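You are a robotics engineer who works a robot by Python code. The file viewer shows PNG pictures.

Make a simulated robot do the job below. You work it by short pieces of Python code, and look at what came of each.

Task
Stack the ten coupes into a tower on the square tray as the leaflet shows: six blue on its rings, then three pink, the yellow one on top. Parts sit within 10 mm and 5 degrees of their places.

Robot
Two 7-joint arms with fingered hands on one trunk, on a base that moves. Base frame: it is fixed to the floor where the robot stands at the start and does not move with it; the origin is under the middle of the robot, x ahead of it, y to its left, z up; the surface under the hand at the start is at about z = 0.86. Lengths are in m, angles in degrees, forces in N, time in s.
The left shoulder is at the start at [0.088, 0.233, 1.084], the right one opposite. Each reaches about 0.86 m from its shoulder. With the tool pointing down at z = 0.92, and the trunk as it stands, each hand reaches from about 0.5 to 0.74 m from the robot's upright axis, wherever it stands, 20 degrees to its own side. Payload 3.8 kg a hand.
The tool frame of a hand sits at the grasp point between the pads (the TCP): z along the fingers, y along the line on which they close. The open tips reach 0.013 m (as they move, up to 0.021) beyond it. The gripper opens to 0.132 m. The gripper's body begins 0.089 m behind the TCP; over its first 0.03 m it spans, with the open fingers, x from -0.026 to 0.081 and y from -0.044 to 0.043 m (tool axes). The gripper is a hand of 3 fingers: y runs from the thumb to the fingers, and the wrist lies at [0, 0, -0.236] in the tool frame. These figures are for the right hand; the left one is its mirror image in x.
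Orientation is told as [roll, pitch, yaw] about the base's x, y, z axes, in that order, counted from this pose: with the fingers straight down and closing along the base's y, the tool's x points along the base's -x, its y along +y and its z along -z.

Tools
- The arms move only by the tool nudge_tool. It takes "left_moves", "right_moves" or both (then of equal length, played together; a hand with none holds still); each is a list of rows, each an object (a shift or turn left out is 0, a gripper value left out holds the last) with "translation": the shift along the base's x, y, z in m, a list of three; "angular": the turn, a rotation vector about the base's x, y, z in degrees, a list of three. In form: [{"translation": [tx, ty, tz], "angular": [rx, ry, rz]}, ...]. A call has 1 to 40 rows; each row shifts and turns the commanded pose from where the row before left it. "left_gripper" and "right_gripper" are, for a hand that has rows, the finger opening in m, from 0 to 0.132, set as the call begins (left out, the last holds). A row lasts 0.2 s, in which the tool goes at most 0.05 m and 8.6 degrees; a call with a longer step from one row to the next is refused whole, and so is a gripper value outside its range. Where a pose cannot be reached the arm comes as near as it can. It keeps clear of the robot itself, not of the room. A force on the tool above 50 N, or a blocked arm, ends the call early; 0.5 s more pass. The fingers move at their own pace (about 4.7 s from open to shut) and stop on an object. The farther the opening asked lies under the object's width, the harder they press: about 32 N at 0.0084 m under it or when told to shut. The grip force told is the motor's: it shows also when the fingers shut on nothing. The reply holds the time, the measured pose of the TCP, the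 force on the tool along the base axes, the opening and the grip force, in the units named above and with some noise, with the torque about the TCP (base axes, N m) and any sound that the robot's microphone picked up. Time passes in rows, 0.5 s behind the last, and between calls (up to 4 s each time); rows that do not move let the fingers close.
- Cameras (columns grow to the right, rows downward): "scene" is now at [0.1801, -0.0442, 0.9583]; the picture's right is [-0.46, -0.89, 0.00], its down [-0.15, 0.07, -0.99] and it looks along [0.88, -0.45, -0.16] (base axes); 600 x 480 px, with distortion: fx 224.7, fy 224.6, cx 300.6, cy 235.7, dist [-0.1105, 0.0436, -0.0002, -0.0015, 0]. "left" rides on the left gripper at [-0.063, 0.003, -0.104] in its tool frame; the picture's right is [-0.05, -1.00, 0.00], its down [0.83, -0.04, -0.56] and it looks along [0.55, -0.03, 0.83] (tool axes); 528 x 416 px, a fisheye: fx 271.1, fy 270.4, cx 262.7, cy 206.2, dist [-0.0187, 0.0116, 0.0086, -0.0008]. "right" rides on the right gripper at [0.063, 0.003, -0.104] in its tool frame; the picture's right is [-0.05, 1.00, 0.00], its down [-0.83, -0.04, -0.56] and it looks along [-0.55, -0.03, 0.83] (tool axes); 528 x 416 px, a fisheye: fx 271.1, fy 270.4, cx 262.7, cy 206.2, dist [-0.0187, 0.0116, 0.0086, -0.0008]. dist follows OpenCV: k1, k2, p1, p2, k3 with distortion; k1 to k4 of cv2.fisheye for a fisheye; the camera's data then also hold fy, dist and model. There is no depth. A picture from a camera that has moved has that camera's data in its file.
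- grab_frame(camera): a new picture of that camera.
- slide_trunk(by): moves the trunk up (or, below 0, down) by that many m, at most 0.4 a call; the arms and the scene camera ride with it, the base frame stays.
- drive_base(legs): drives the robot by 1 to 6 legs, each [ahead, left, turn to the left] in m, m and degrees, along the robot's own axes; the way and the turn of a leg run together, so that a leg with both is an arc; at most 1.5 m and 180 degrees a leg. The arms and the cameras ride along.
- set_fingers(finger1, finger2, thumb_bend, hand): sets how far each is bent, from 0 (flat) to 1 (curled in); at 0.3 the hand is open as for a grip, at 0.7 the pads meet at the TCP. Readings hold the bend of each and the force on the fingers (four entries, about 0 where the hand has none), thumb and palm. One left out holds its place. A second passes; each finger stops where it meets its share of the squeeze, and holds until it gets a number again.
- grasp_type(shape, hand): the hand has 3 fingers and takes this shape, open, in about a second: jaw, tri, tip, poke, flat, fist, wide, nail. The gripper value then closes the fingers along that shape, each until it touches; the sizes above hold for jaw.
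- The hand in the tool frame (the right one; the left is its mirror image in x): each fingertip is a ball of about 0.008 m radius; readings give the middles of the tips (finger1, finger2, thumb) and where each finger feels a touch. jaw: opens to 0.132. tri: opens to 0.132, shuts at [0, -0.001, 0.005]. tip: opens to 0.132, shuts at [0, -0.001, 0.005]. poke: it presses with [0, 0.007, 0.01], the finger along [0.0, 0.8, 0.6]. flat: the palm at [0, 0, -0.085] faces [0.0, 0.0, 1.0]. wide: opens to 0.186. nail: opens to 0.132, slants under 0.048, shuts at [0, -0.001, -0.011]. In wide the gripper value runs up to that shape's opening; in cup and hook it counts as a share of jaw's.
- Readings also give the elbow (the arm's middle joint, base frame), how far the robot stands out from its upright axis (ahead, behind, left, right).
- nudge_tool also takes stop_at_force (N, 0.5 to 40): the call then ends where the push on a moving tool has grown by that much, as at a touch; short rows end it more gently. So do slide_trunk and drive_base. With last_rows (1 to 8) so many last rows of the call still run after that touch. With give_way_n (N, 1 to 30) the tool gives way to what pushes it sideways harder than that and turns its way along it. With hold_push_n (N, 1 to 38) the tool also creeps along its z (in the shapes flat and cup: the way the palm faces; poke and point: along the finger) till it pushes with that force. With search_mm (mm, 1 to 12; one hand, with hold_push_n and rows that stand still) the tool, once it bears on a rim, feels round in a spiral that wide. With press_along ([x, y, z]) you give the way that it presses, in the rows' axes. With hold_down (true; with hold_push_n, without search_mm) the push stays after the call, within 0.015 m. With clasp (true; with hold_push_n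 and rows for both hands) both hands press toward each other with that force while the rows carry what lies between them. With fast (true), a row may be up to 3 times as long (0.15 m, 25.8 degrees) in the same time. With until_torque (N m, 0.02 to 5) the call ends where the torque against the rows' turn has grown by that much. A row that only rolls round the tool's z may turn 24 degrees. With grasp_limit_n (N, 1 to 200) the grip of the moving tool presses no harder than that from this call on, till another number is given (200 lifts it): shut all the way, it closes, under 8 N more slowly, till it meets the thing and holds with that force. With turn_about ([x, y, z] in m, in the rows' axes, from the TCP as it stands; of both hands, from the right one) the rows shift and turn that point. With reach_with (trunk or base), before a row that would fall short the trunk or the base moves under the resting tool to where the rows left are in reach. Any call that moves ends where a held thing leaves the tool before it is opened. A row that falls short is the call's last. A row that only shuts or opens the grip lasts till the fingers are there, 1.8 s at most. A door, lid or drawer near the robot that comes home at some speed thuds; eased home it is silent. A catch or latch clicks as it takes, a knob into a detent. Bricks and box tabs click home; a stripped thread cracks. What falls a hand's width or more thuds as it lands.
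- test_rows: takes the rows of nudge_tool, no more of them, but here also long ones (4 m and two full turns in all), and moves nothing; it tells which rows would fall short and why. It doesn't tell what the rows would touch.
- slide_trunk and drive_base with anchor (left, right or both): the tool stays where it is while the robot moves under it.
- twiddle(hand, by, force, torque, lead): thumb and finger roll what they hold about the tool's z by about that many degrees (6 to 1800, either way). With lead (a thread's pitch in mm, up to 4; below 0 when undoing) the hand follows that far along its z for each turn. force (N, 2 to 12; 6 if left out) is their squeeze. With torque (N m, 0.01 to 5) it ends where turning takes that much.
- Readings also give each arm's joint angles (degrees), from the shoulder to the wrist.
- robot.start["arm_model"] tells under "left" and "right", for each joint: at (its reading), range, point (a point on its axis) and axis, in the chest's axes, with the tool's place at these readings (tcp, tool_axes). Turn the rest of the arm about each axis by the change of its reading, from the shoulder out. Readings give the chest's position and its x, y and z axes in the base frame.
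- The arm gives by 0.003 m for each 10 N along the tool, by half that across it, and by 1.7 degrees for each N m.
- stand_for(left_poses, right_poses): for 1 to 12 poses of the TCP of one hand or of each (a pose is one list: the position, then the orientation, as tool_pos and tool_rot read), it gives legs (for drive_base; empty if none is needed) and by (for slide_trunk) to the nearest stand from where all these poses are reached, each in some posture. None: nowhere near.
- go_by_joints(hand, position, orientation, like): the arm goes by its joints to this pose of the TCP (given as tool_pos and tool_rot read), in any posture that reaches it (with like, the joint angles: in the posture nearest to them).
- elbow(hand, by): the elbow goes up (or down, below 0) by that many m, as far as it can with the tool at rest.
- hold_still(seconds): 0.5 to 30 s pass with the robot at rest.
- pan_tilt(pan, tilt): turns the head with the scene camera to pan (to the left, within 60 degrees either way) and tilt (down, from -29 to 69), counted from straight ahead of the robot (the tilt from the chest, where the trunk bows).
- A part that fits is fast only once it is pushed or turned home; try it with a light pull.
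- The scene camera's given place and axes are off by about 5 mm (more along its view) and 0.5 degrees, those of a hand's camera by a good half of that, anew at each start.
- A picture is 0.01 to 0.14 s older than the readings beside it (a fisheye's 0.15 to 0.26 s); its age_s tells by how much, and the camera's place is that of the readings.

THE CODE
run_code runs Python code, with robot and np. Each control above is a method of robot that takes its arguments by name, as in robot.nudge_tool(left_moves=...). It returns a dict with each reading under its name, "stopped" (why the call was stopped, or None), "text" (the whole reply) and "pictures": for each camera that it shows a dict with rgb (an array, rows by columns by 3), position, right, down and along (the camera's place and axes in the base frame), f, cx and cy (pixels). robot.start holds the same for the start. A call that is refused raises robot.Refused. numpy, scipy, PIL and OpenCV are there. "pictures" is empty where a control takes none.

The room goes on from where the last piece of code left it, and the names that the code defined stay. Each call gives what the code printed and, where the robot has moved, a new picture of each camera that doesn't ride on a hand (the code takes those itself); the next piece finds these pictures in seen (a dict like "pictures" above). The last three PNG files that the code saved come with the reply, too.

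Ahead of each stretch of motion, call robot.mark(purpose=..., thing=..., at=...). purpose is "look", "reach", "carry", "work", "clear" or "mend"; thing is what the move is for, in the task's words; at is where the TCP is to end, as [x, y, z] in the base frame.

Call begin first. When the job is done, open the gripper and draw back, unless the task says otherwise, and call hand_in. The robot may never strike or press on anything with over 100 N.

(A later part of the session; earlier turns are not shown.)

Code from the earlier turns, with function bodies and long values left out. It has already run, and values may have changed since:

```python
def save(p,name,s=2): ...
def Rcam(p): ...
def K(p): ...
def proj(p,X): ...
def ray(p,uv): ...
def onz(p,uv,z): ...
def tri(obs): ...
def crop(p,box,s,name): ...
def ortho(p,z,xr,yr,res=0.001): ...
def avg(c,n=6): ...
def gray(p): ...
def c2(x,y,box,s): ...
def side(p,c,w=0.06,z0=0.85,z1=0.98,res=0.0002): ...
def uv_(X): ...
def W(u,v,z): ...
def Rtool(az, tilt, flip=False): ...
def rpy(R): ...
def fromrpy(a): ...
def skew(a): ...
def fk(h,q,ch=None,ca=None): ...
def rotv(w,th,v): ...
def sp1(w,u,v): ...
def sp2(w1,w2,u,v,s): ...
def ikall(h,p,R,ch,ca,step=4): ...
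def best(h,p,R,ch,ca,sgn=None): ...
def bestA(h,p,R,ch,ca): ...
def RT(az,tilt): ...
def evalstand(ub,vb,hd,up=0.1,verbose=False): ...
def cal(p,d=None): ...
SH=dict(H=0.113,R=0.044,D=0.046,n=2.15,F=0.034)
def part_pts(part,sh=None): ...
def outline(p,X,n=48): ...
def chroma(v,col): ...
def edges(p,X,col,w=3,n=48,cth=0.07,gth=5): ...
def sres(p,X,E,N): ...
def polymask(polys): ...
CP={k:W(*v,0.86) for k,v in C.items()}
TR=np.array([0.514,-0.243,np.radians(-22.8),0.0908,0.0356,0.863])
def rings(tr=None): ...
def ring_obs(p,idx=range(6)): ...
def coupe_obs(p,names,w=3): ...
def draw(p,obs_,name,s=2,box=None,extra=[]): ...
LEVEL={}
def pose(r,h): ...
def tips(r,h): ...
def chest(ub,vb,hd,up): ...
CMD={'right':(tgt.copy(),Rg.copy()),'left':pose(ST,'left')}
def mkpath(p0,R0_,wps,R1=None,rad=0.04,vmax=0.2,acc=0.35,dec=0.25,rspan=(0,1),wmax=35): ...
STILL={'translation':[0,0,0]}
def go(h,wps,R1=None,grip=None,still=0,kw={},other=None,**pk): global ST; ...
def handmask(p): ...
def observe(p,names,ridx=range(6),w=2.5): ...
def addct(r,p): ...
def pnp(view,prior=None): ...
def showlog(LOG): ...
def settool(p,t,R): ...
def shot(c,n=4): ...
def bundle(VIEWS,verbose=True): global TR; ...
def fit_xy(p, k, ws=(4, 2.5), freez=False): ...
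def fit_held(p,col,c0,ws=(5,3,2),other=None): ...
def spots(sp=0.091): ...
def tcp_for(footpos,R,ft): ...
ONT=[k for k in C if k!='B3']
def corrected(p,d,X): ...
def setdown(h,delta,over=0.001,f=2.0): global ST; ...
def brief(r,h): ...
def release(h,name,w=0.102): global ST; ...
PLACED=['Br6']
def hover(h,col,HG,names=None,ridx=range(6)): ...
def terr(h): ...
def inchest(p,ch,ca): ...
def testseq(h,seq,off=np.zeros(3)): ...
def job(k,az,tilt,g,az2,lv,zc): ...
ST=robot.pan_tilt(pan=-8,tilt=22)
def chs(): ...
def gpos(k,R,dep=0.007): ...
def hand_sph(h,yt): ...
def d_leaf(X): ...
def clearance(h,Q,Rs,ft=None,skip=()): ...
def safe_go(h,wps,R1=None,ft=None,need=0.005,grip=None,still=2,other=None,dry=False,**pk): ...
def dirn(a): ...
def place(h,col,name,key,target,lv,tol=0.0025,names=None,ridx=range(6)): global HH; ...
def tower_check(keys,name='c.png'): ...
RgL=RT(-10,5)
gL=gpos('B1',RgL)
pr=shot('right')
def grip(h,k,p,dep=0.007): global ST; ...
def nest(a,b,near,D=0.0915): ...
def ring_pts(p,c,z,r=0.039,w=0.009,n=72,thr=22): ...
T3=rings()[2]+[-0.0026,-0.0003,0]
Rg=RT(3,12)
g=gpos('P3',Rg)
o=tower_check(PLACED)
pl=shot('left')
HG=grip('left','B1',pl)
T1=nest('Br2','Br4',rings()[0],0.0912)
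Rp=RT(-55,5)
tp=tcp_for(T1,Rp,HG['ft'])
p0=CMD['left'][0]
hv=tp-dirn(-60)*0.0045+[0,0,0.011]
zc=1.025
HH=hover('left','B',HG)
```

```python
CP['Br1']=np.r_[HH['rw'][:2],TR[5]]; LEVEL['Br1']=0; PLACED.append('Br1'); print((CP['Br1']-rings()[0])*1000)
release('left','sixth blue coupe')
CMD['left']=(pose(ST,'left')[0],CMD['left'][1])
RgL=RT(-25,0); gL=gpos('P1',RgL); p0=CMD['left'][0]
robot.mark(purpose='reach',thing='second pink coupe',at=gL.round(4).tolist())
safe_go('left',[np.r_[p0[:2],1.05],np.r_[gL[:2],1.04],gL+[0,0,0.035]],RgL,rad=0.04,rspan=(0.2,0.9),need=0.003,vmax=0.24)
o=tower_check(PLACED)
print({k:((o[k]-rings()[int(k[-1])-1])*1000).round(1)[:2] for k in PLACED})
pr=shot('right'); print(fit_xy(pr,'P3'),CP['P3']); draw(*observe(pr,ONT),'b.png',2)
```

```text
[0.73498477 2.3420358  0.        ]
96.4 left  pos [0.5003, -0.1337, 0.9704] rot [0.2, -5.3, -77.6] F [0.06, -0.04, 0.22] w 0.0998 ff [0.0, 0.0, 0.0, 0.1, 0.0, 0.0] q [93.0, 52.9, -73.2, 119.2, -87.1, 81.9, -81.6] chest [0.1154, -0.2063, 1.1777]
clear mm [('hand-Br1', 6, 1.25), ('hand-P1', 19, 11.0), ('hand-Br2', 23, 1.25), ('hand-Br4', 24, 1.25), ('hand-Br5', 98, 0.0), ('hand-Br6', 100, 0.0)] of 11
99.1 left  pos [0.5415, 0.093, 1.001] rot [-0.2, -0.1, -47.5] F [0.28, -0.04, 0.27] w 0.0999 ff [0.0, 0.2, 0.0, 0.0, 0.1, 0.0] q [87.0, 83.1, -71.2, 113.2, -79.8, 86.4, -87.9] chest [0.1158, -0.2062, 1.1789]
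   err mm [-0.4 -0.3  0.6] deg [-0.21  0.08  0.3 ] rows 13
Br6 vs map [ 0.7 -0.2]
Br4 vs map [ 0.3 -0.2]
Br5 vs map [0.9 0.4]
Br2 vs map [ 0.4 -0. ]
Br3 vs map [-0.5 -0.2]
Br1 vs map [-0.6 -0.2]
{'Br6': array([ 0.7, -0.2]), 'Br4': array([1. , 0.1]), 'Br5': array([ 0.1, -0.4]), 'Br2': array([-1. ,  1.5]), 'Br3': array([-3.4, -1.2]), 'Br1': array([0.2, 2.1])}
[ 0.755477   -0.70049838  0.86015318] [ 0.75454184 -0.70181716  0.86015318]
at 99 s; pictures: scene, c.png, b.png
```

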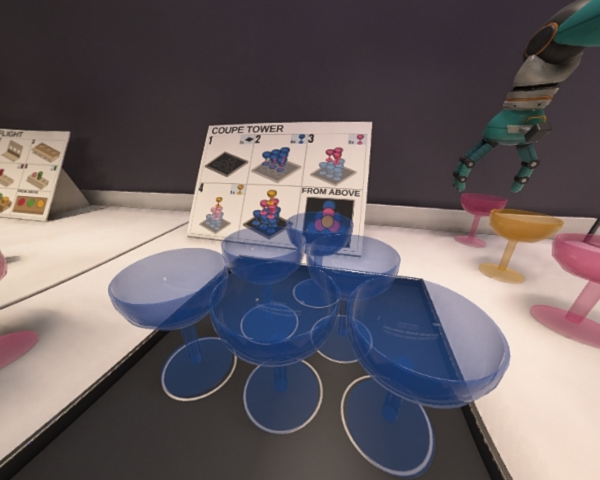

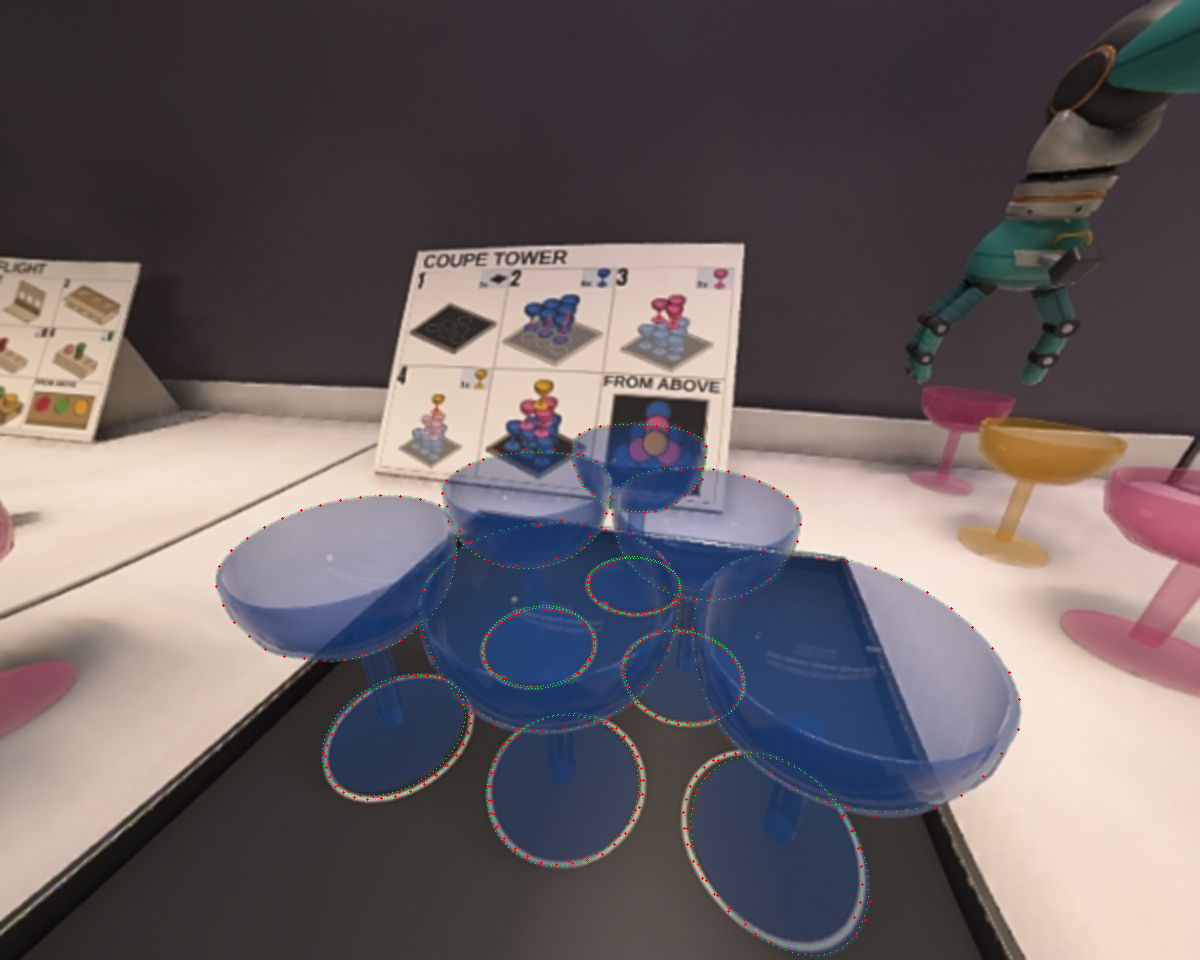

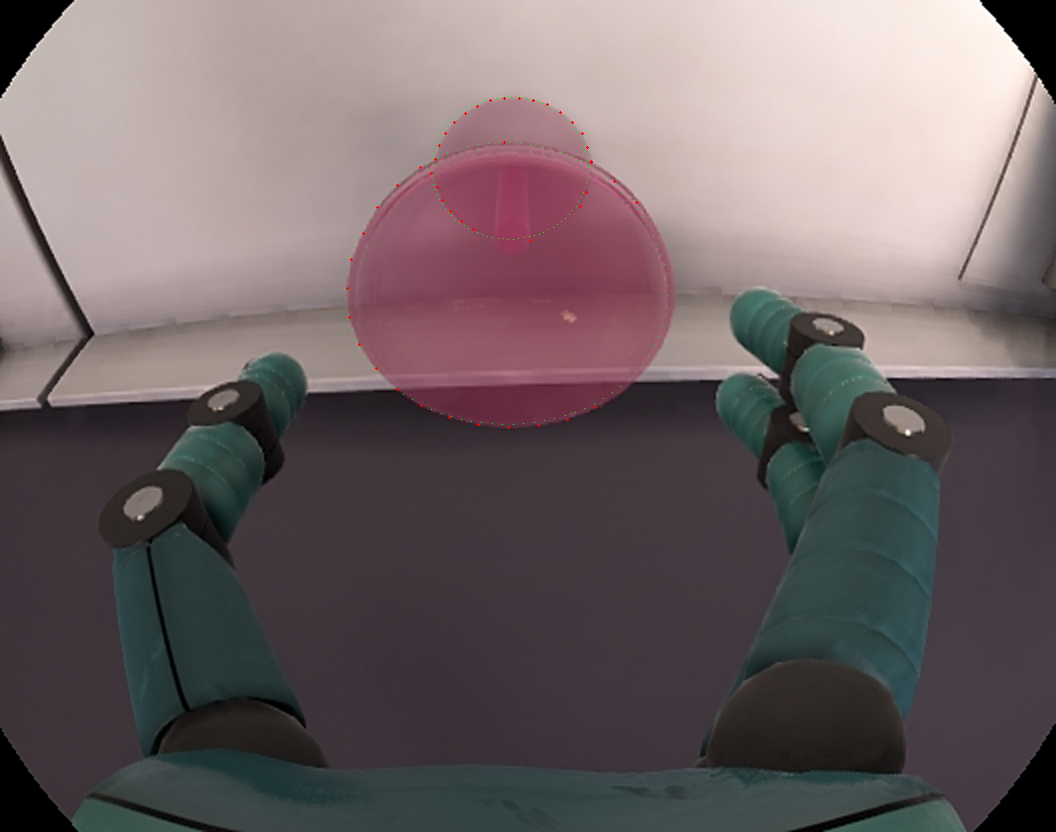

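```python
for k in PLACED: CP[k]=(CP[k]+o[k])/2
Z1=TR[5]+SH['H']
cen=np.mean([CP[k] for k in PLACED],0)
PT={}
for n,ks in {'Pa':(1,2,4),'Pb':(2,3,5),'Pc':(4,5,6)}.items():
    c=np.mean([CP['Br%d'%i] for i in ks],0); e=c-cen; c=c+e/np.linalg.norm(e)*0.0008; c[2]=Z1; PT[n]=c
    print(n,c.round(4),((c-np.mean([rings()[i-1] for i in ks],0))*1000).round(1))
print([np.linalg.norm(PT[a]-PT[b]).round(4) for a,b in [('Pa','Pb'),('Pb','Pc'),('Pa','Pc')]])
robot.mark(purpose='reach',thing='first pink coupe',at=g.round(4).tolist())
HG=grip('right','P3',pr,dep=0.008); ONT.remove('P3')
Rp=RT(42,12); tp=tcp_for(PT['Pc'],Rp,HG['ft'])
robot.mark(purpose='carry',thing='first pink coupe',at=tp.round(4).tolist())
p0=CMD['right'][0]; hv=tp+[0,0,0.011]; zc=tp[2]+0.04
safe_go('right',[np.r_[p0[:2],1.03],W(0.87,-0.255,zc),np.r_[hv[:2],zc],hv],Rp,HG['ft'],rad=[0.04,0.08,0.025],rspan=(0.15,0.85),vmax=0.2)
HH=hover('right','P',HG); print((PT['Pc']-HH['fw'])*1000)
```

```text
Pa [ 0.505  -0.1876  0.9781] [ -0.1   2.1 112.2]
Pb [ 0.468  -0.2728  0.9781] [ -2.2  -0.5 112.2]
Pc [ 0.5601 -0.2617  0.9781] [  1.   -0.5 112.2]
[np.float64(0.0928), np.float64(0.0928), np.float64(0.0923)]
down [ 0.0005  0.001  -0.0366]
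100.4 right  pos [0.7559, -0.7013, 0.9629] rot [0.2, -12.2, -19.6] F [-0.1, 0.0, 0.4] w 0.1026 ff [0.1, 0.0, 0.0, 0.1, 0.0, 0.0] q [81.0, 60.4, -60.9, 41.5, 82.3, -80.5, -72.2] chest [0.1159, -0.2062, 1.1789]
   err mm [ 1.7 -0.8 -0.8] deg [ 0.12 -0.25  0.24] rows 4
102.3 right  pos [0.7558, -0.7016, 0.9629] rot [0.2, -12.2, -19.6] F [-0.02, 0.03, -0.16] w 0.0784 ff [2.6, 2.3, 0.1, 0.0, 4.8, 0.1] q [81.0, 60.4, -60.9, 41.5, 82.4, -80.5, -72.2] chest [0.1159, -0.2063, 1.1789]
    {'right_touch': [[0.0099, 0.0401, 0.005], [-0.0093, 0.0411, 0.0042], [0.0001, -0.0428, -0.0035]]}
held: foot [ 0.7562 -0.7013  0.8604] rim [ 0.7553 -0.701   0.9726] tilt [-0.16 -0.48] in tool foot [ 21.3   0.1 100.3] rim [-1.4  0.4 -9.6] n [67, 58] mad 0.26
clear mm [('held-Br6', 11, 18.0), ('held-Br4', 11, 18.0), ('held-Br5', 11, 18.0), ('held-Br2', 30, 18.0), ('held-Y', 31, 5.5), ('hand-wall', 53, 0.0)] of 18
106.5 right  pos [0.5614, -0.2619, 1.093] rot [0.1, -12.4, 19.3] F [0.11, -0.02, -0.51] w 0.0776 ff [3.1, 2.9, 0.1, 0.0, 5.8, 0.0] q [98.5, 48.1, -58.0, 108.5, 92.1, -97.7, -27.4] chest [0.1158, -0.2063, 1.1789]
    {'right_touch': [[0.0102, 0.0398, 0.0048], [-0.0098, 0.0401, 0.0036], [0.0002, -0.0432, -0.005]]}
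   err mm [ 1.2 -0.2  1.4] deg [ 0.22 -0.35  0.12] rows 20
held: foot [ 0.5624 -0.2616  0.9906] rim [ 0.5604 -0.2615  1.1028] tilt [-0.03 -1.02] in tool foot [ 21.   -0.2 100.2] rim [-1.3  0.7 -9.7] n [59, 50] mad 0.28
view shift [-0.1  0.6 -1.2] [-0.06 -0.02  0.05] [('ring', 0, 27), ('ring', 1, 12), ('ring', 3, 19), ('ring', 4, 23), ('bowl', 'P1', 25), ('foot', 'P1', 32)]
[ -2.3052171   -0.7318615  -11.43498182]
at 107 s; pictures: scene, a.png, b.png
```

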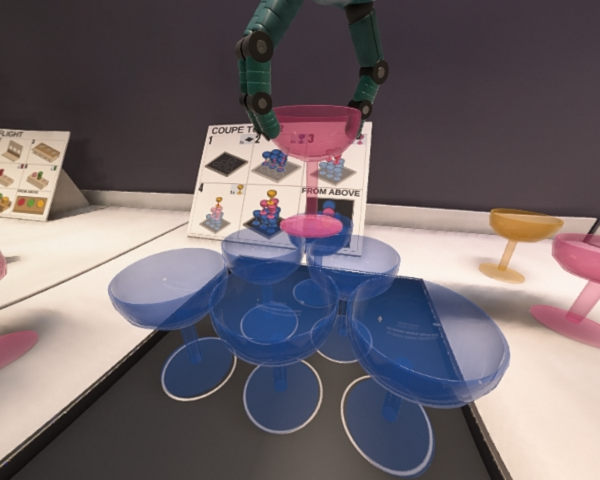

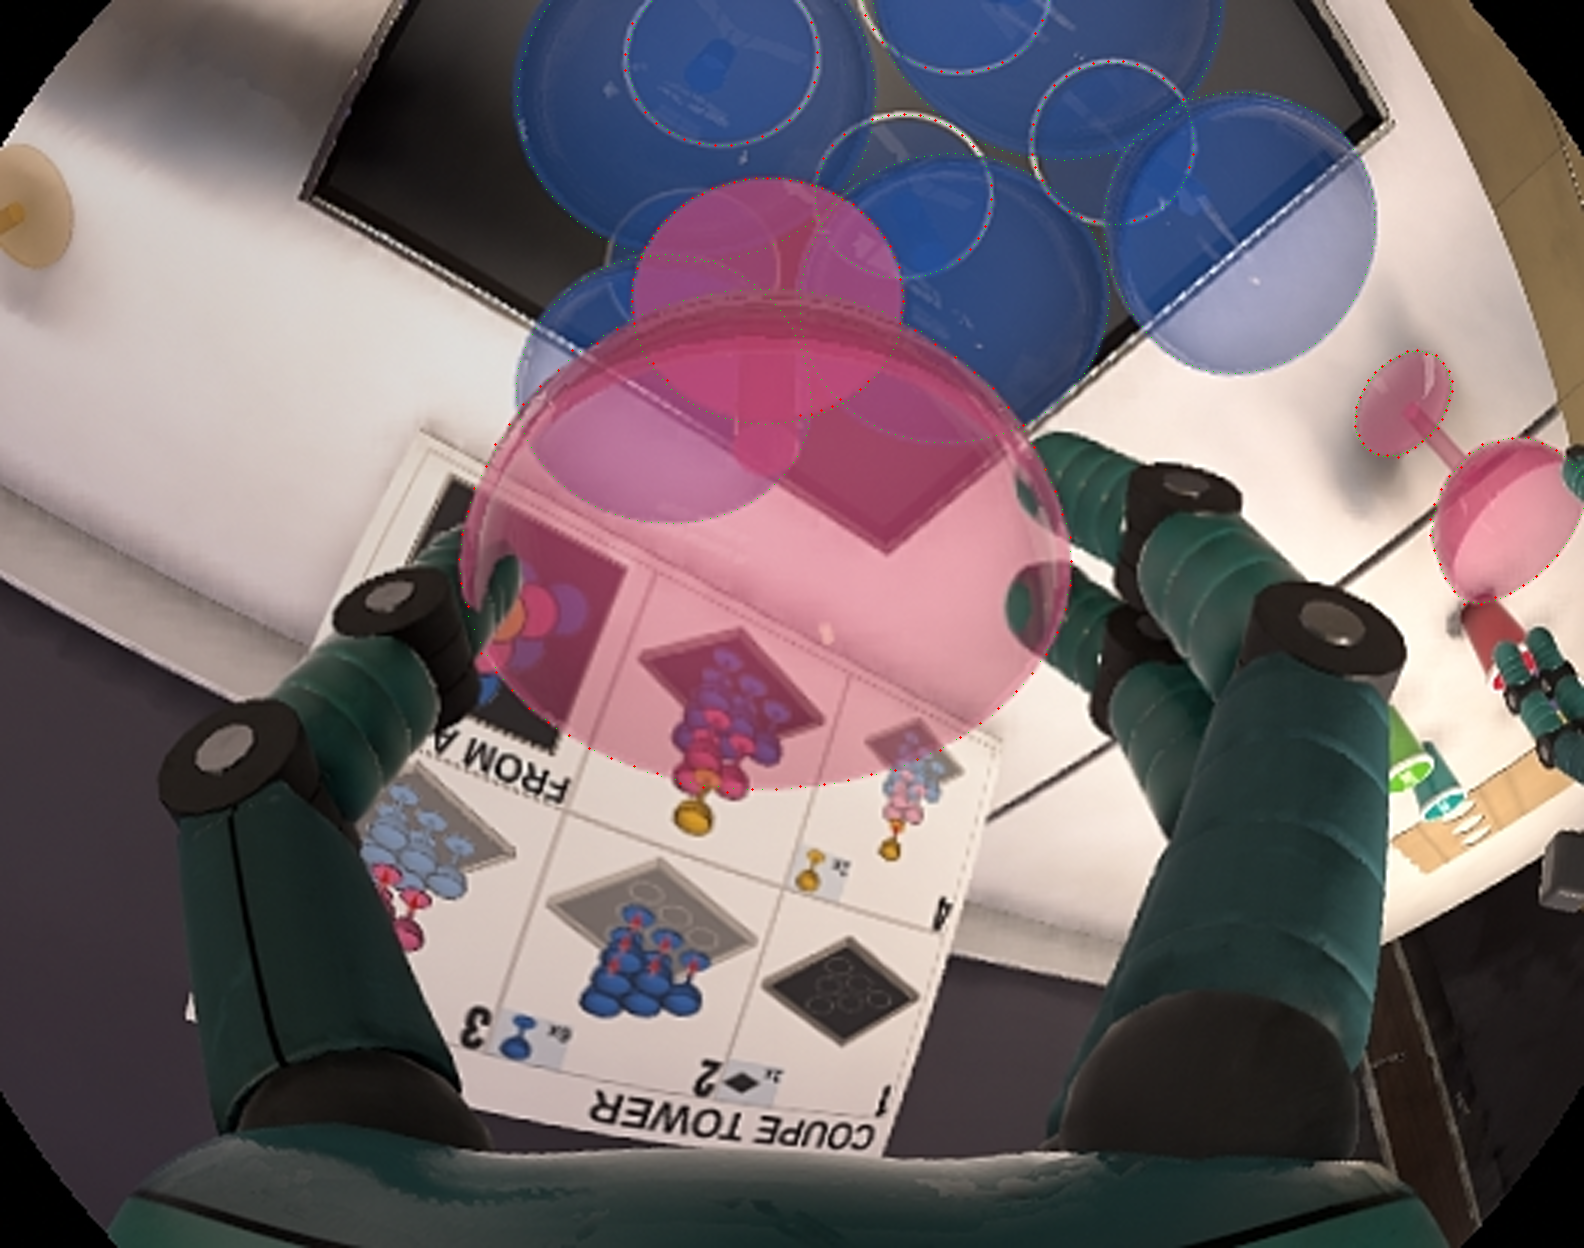

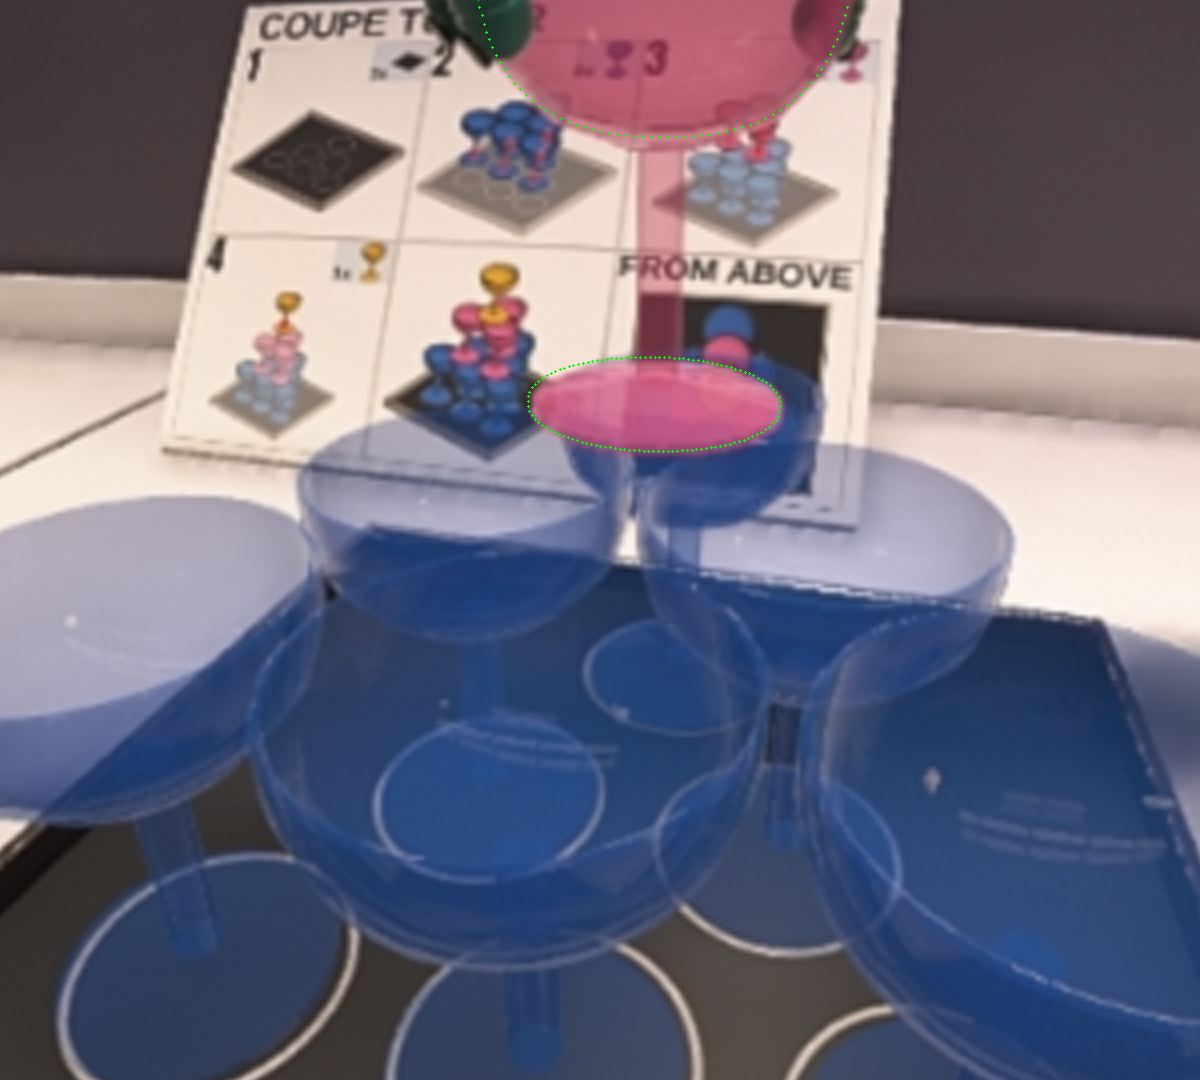

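```python
def setdown(h,delta,over=0.001,f=1.2):
    global ST
    dz=-delta[2]; n=max(2,int(np.ceil((dz-0.0025)/0.004)))
    wl=np.zeros(n); wl[:2]=0.5
    rows=[{'translation':[delta[0]*wl[i],delta[1]*wl[i],-(dz-0.0025)/n]} for i in range(n)]+[{'translation':[0,0,-0.001]}]
    m=int(np.ceil((0.0015+over)/0.0005)); rows+=[{'translation':[0,0,-(0.0015+over)/m]}]*m+[STILL]*2
    t0=pose(ST,h)[0]
    ST=robot.nudge_tool(**{h+'_moves':rows},stop_at_force=f); brief(ST,h)
    mv=pose(ST,h)[0]-t0; print('   moved',(mv*1000).round(1),'asked',(delta*1000).round(1))
    CMD[h]=(pose(ST,h)[0] if ST['stopped'] else CMD[h][0]+delta-[0,0,over],CMD[h][1])
def mid(HH): return np.r_[0.65*HH['fw'][:2]+0.35*HH['rw'][:2],HH['fw'][2]]
setdown('right',PT['Pc']-mid(HH))
HH=hover('right','P',HG); print((mid(HH)-PT['Pc'])*1000)
crop(HH['ps'],(220,190,400,290),7,'c.png')
```

```text
108.2 right STOP stopped in row 6 (right hand): the force on the tool changed by as muc pos [0.5613, -0.2626, 1.0812] rot [0.1, -12.4, 19.3] F [0.9, -0.7, 0.5] w 0.0776 ff [3.1, 2.8, 0.1, 0.0, 5.8, 0.1] q [97.3, 48.1, -58.5, 109.2, 91.0, -96.9, -27.1] chest [0.1158, -0.2063, 1.1789]
    {'right_touch': [[0.0087, 0.0398, 0.004], [-0.0099, 0.0394, 0.004], [0.0005, -0.043, -0.0057]]}
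   moved [ -0.1  -0.7 -11.8] asked [ -1.6  -0.7 -11.4]
held: foot [ 0.5617 -0.2623  0.9788] rim [ 0.5604 -0.2621  1.091 ] tilt [-0.1  -0.62] in tool foot [ 21.6  -0.  100.1] rim [-1.5  0.8 -9.8] n [56, 52] mad 0.25
view shift [-0.3  0.5 -0.4] [-0.07  0.02  0.07] [('ring', 0, 28), ('ring', 1, 12), ('ring', 3, 22), ('ring', 4, 21), ('bowl', 'P1', 22), ('foot', 'P1', 32)]
[1.00777844 0.01122411 0.5315661 ]
at 108 s; pictures: scene, a.png, b.png, c.png
```

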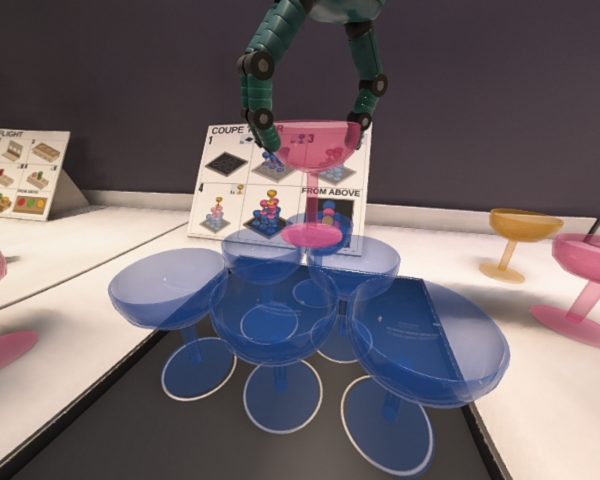

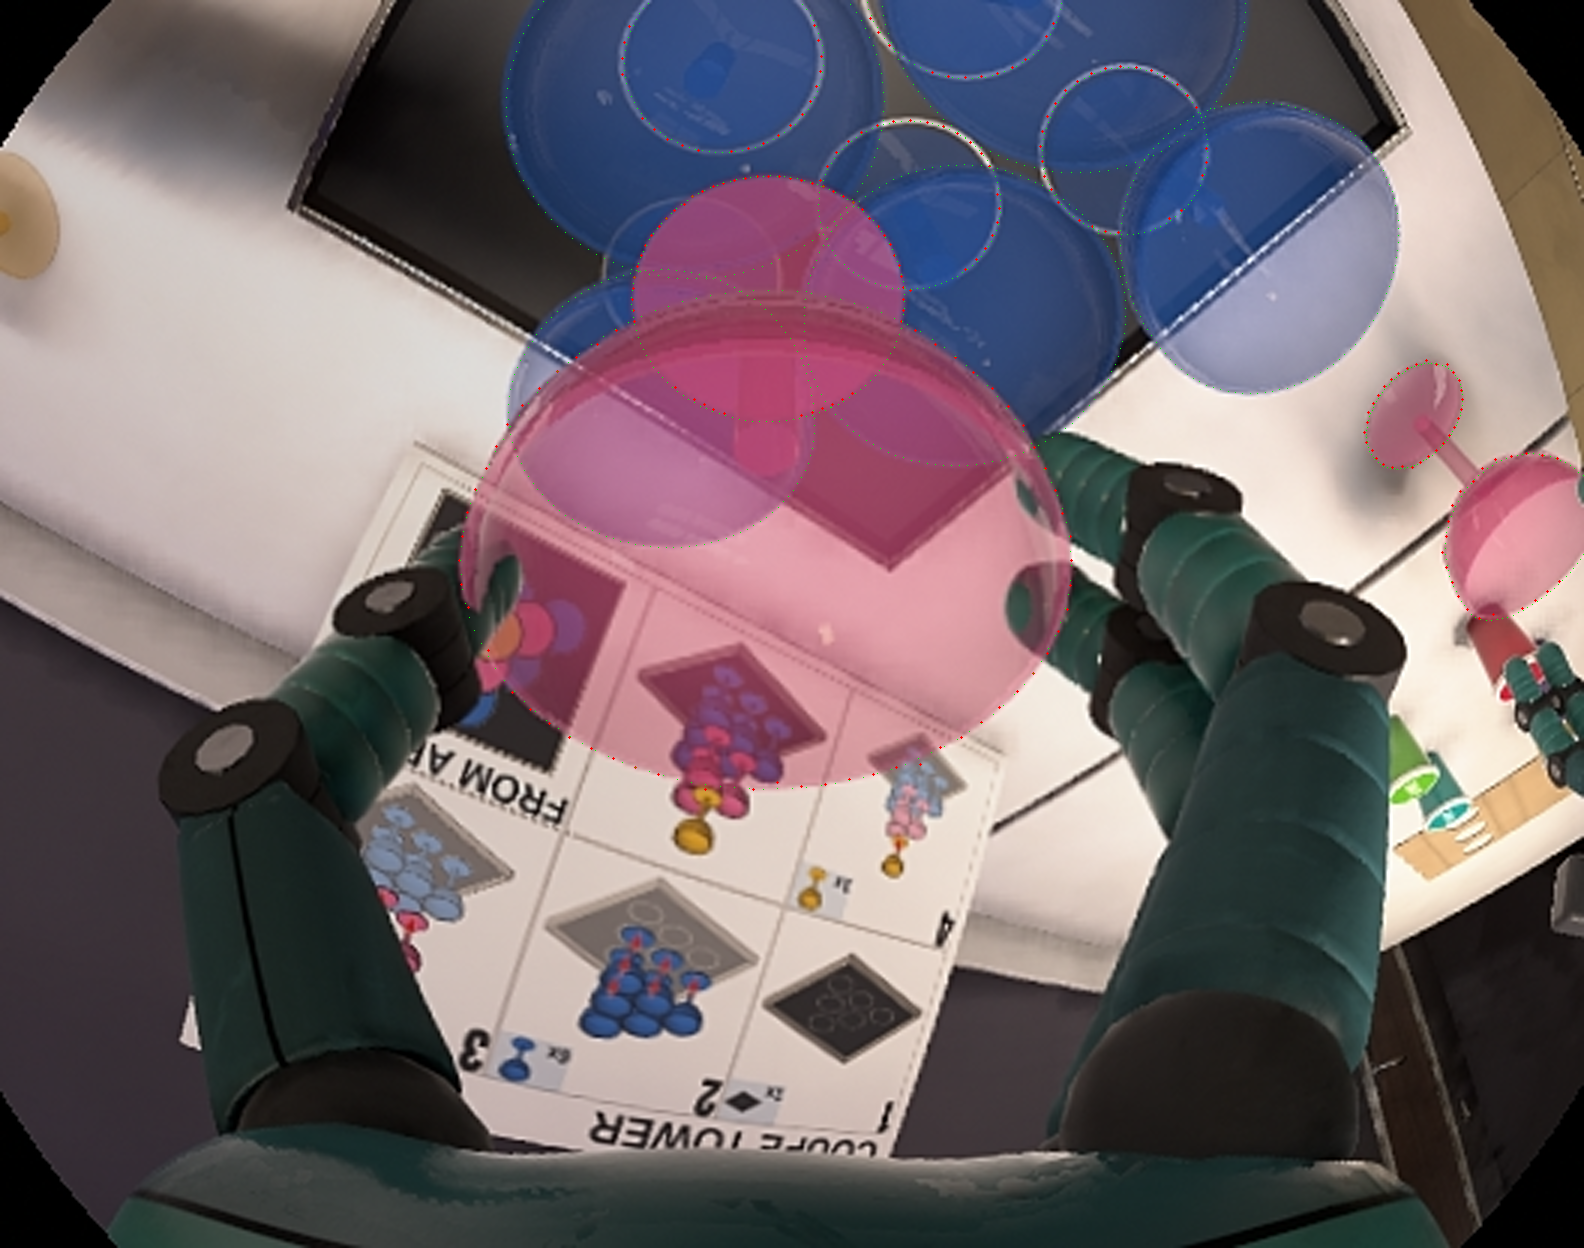

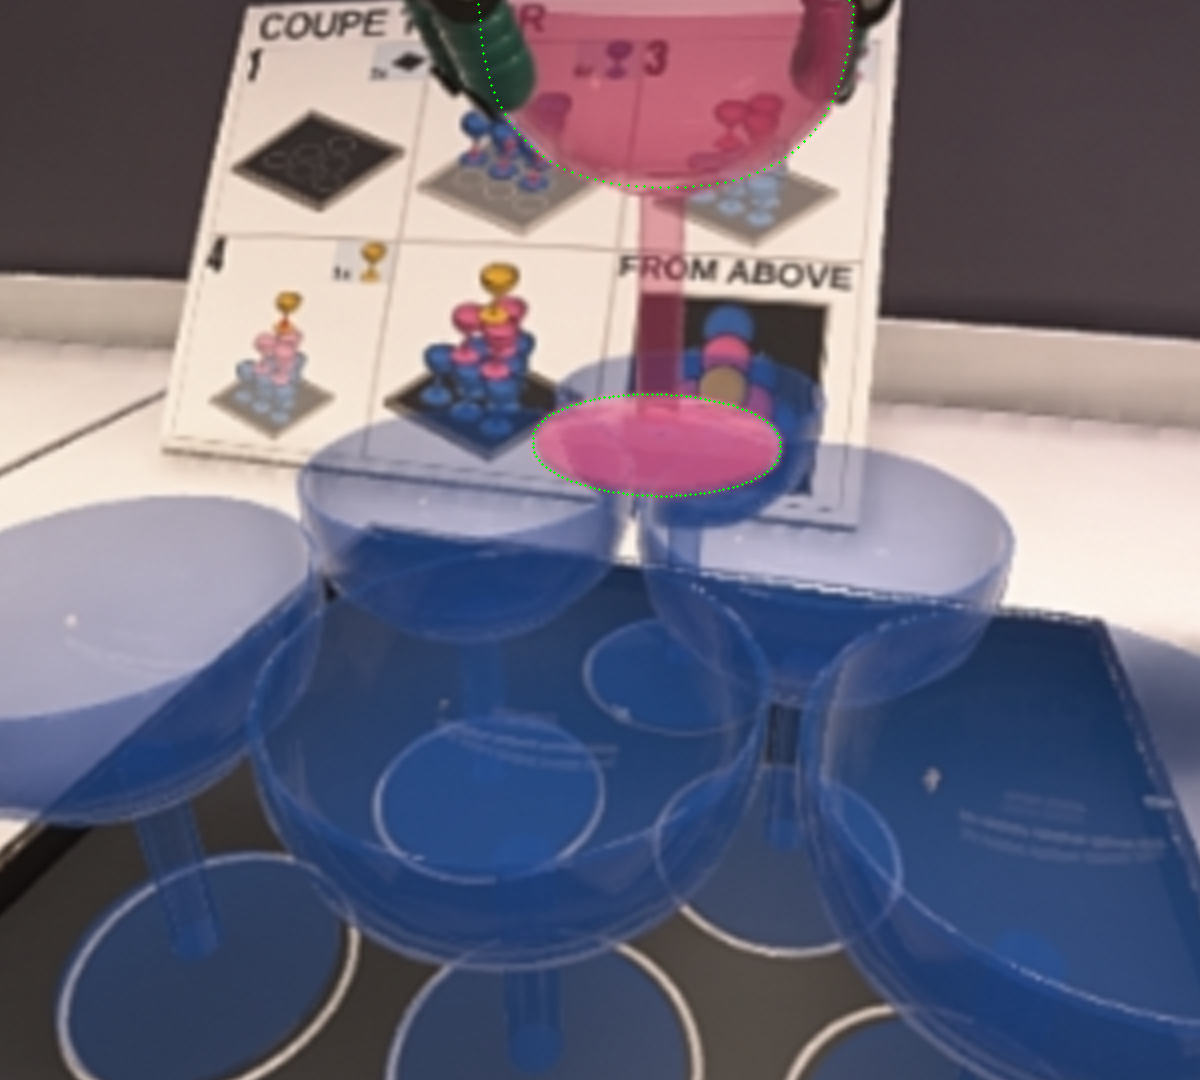

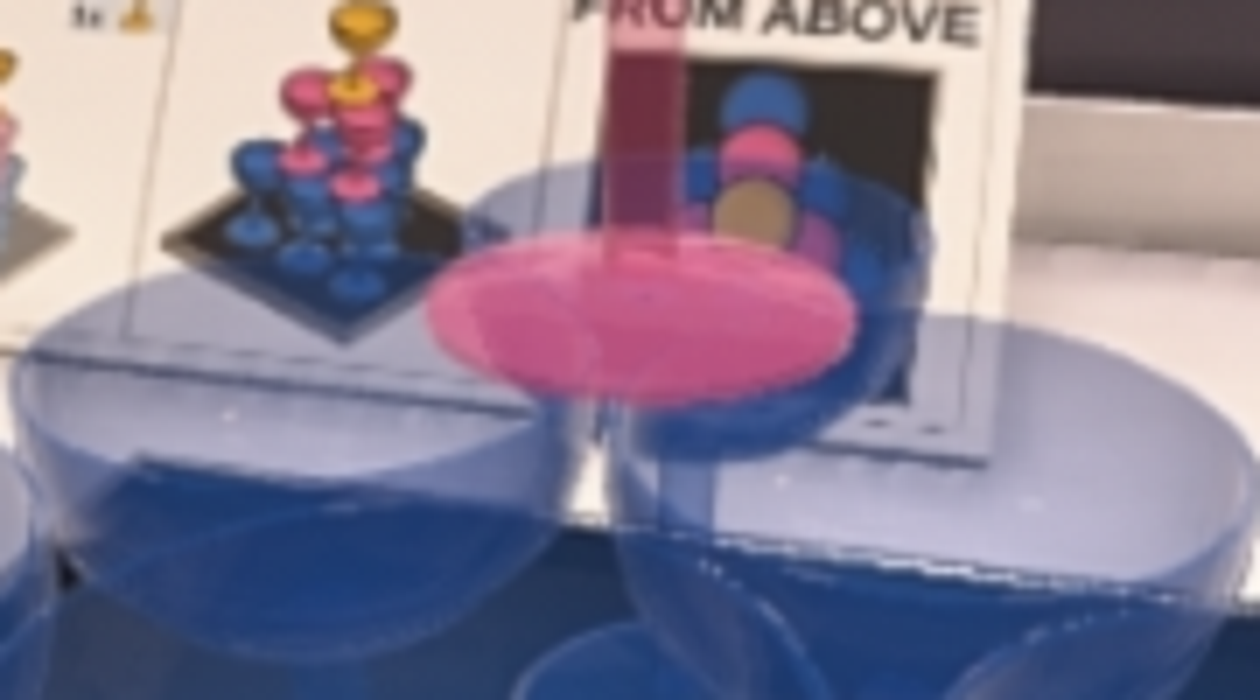

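```python
CP['Pc']=np.r_[mid(HH)[:2],Z1]; LEVEL['Pc']=1; PLACED.append('Pc')
release('right','first pink coupe')
Rg=RT(20,0); g=gpos('P2',Rg); p0=CMD['right'][0]
robot.mark(purpose='reach',thing='third pink coupe',at=g.round(4).tolist())
safe_go('right',[np.r_[p0[:2],1.155],W(0.655,-0.19,1.14),np.r_[g[:2],1.05],g+[0,0,0.035]],Rg,rad=[0.04,0.08,0.04],rspan=(0.15,0.9),need=0.003,vmax=0.24)
o=tower_check(PLACED)
pl=shot('left'); print(fit_xy(pl,'P1'),CP['P1']); draw(*observe(pl,ONT),'b.png',2)
```

```text
109.5 right  pos [0.5613, -0.2625, 1.0811] rot [0.1, -12.4, 19.3] F [0.07, 0.07, -0.01] w 0.0995 ff [0.0, 0.0, 0.0, 0.1, 0.0, 0.1] q [97.4, 48.1, -58.5, 109.3, 91.0, -96.9, -27.1] chest [0.1159, -0.2063, 1.1789]
clear mm [('hand-Pc', 7, 1.5), ('hand-P2', 19, 14.0), ('hand-Y', 76, 14.0), ('hand-Br4', 87, 0.0), ('hand-Br6', 89, 0.0), ('hand-Br2', 90, 0.0)] of 14
112.8 right  pos [0.4948, -0.5974, 1.0022] rot [0.1, -0.2, -2.6] F [-0.12, 0.49, 0.03] w 0.0996 ff [0.0, 0.1, 0.0, 0.0, 0.0, 0.1] q [69.3, 99.7, -57.2, 117.2, 102.1, -84.6, -51.2] chest [0.1162, -0.2063, 1.1786]
   err mm [-0.8  0.8  1.8] deg [ 0.09 -0.2   0.2 ] rows 16
Br6 vs map [ 0.6 -0.3]
Br4 vs map [ 0.  -0.2]
Br5 vs map [0.3 0.2]
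Br2 vs map [ 1.3 -1.2]
Br3 vs map [-0.2 -0.1]
Br1 vs map [-0.3 -0.2]
Pc vs map [ 1.3 -0.1]
[0.54105754 0.0944689  0.86015318] [0.54189605 0.09333388 0.86015318]
at 113 s; pictures: scene, c.png, b.png
```

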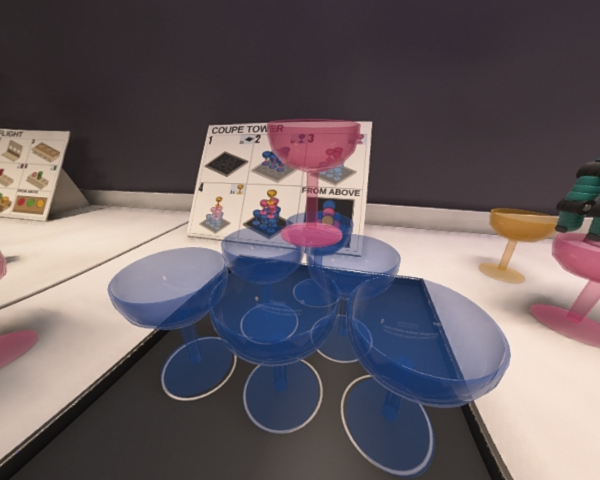

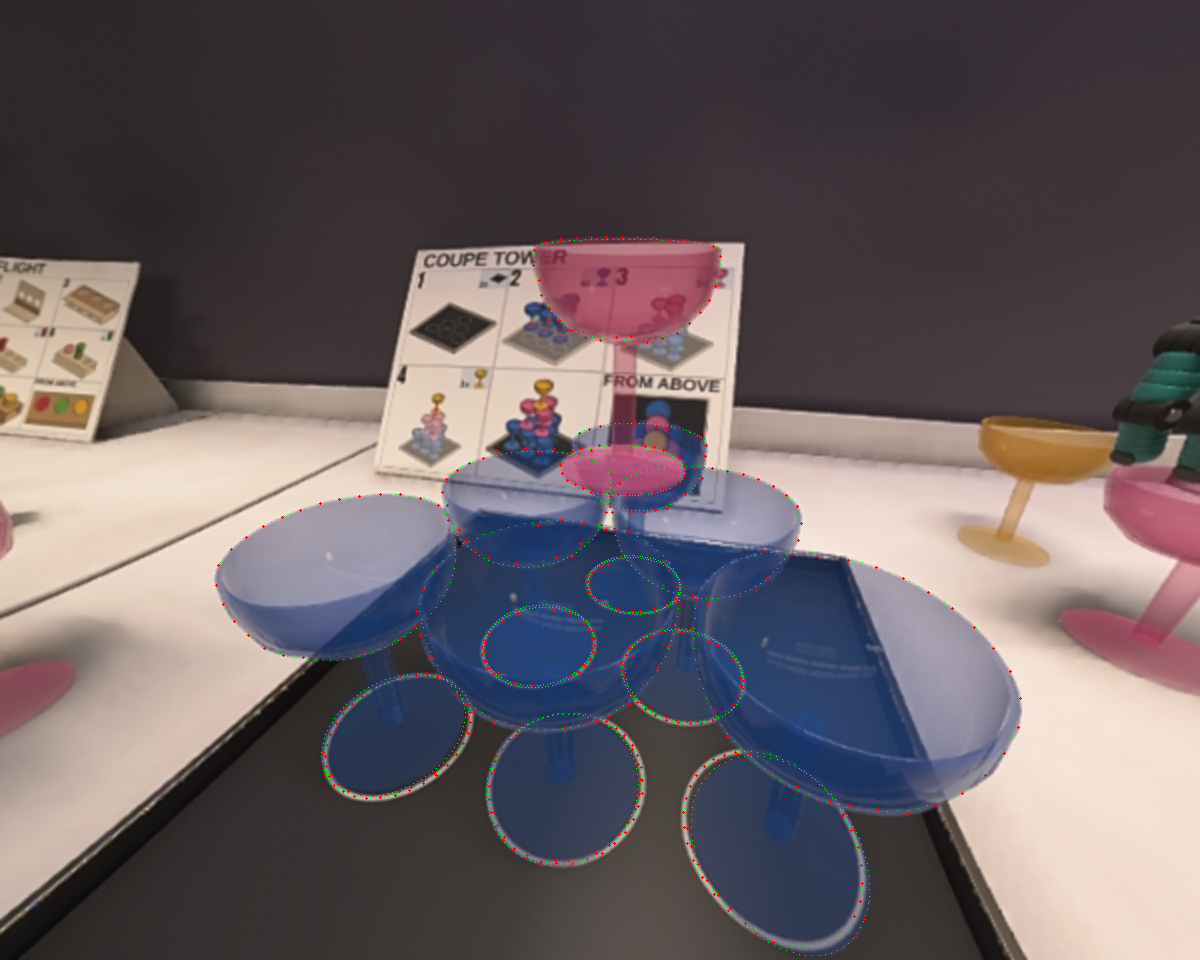

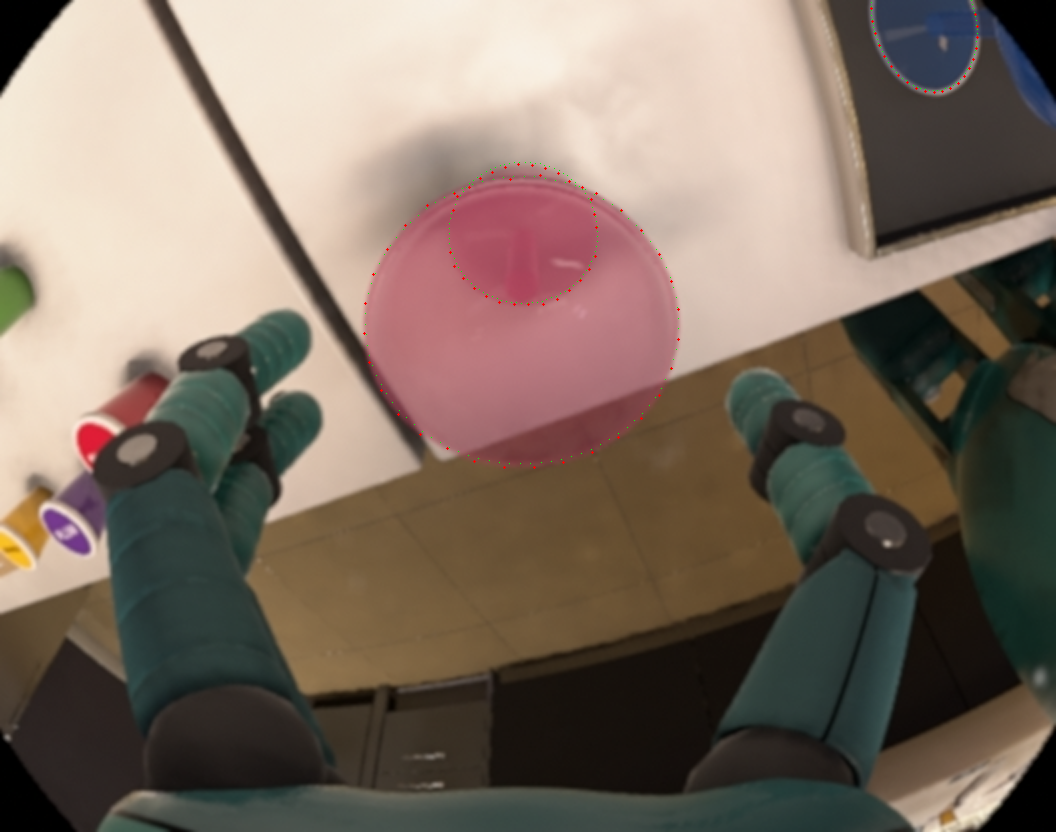

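```python
robot.mark(purpose='reach',thing='second pink coupe',at=gL.round(4).tolist())
HG=grip('left','P1',pl); ONT.remove('P1')
PT['Pa']=PT['Pa']+[0.0005,-0.0003,0]
Rp=RT(-28,0); tp=tcp_for(PT['Pa'],Rp,HG['ft'])
robot.mark(purpose='carry',thing='second pink coupe',at=tp.round(4).tolist())
p0=CMD['left'][0]; hv=tp-dirn(-30)*0.0035+[0,0,0.011]; zc=tp[2]+0.04
safe_go('left',[np.r_[p0[:2],zc],np.r_[hv[:2],zc],hv],Rp,HG['ft'],rad=[0.1,0.025],rspan=(0.15,0.85),vmax=0.2)
HH=hover('left','P',HG); print((PT['Pa']-mid(HH))*1000)
```

```text
down [-0.0006  0.0014 -0.0355]
114.1 left  pos [0.5416, 0.0932, 0.9663] rot [-0.2, -0.1, -47.5] F [0.2, 0.3, 0.1] w 0.0999 ff [0.1, 0.0, 0.0, 0.0, 0.0, 0.0] q [83.2, 82.3, -72.5, 114.0, -83.5, 82.6, -87.4] chest [0.1162, -0.2063, 1.1786]
   err mm [ 0.3 -1.6  1.4] deg [-0.21  0.08  0.3 ] rows 4
115.8 left  pos [0.5416, 0.0933, 0.9663] rot [-0.2, -0.1, -47.5] F [0.16, -0.16, 0.05] w 0.0763 ff [3.9, 3.3, 0.1, 0.0, 7.0, 0.0] q [83.2, 82.3, -72.5, 114.0, -83.5, 82.6, -87.3] chest [0.1162, -0.2063, 1.1786]
    {'left_touch': [[-0.0103, 0.0391, 0.0047], [0.0089, 0.0382, 0.0047], [-0.0003, -0.0449, -0.0053]]}
held: foot [0.5394 0.0917 0.8619] rim [0.5394 0.0926 0.9741] tilt [-0.47 -0.01] in tool foot [  0.5  -2.4 104.4] rim [ 1.  -2.2 -7.8] n [58, 65] mad 0.25
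clear mm [('held-Pc', 9, 14.0), ('held-Br4', 11, 14.0), ('held-Br2', 11, 14.0), ('held-Br1', 11, 14.0), ('held-Br5', 33, 14.0), ('hand-Pc', 48, 13.75)] of 14
119.1 left  pos [0.5067, -0.1847, 1.0941] rot [0.0, 0.1, -50.3] F [0.21, -0.06, -0.55] w 0.0763 ff [4.0, 3.4, 0.1, 0.0, 7.1, 0.1] q [110.3, 43.6, -70.2, 104.1, -71.0, 94.3, -54.6] chest [0.1154, -0.2063, 1.1792]
    {'left_touch': [[-0.0096, 0.0395, 0.0037], [0.009, 0.0385, 0.0032], [0.0003, -0.0448, -0.005]]}
   err mm [ 1.2 -0.7  0.6] deg [0.08 0.06 0.5 ] rows 16
held: foot [ 0.5048 -0.1863  0.9909] rim [ 0.506  -0.1871  1.1031] tilt [0.41 0.62] in tool foot [ -0.2  -2.5 103.2] rim [-1.4 -2.1 -9. ] n [63, 56] mad 0.41
view shift [-1.6 -1.1  0.2] [-0.06  0.03  0.02] [('ring', 1, 6), ('ring', 2, 7)]
[  1.95876486  -0.19905211 -13.02527265]
at 119 s; pictures: scene, a.png, b.png
```

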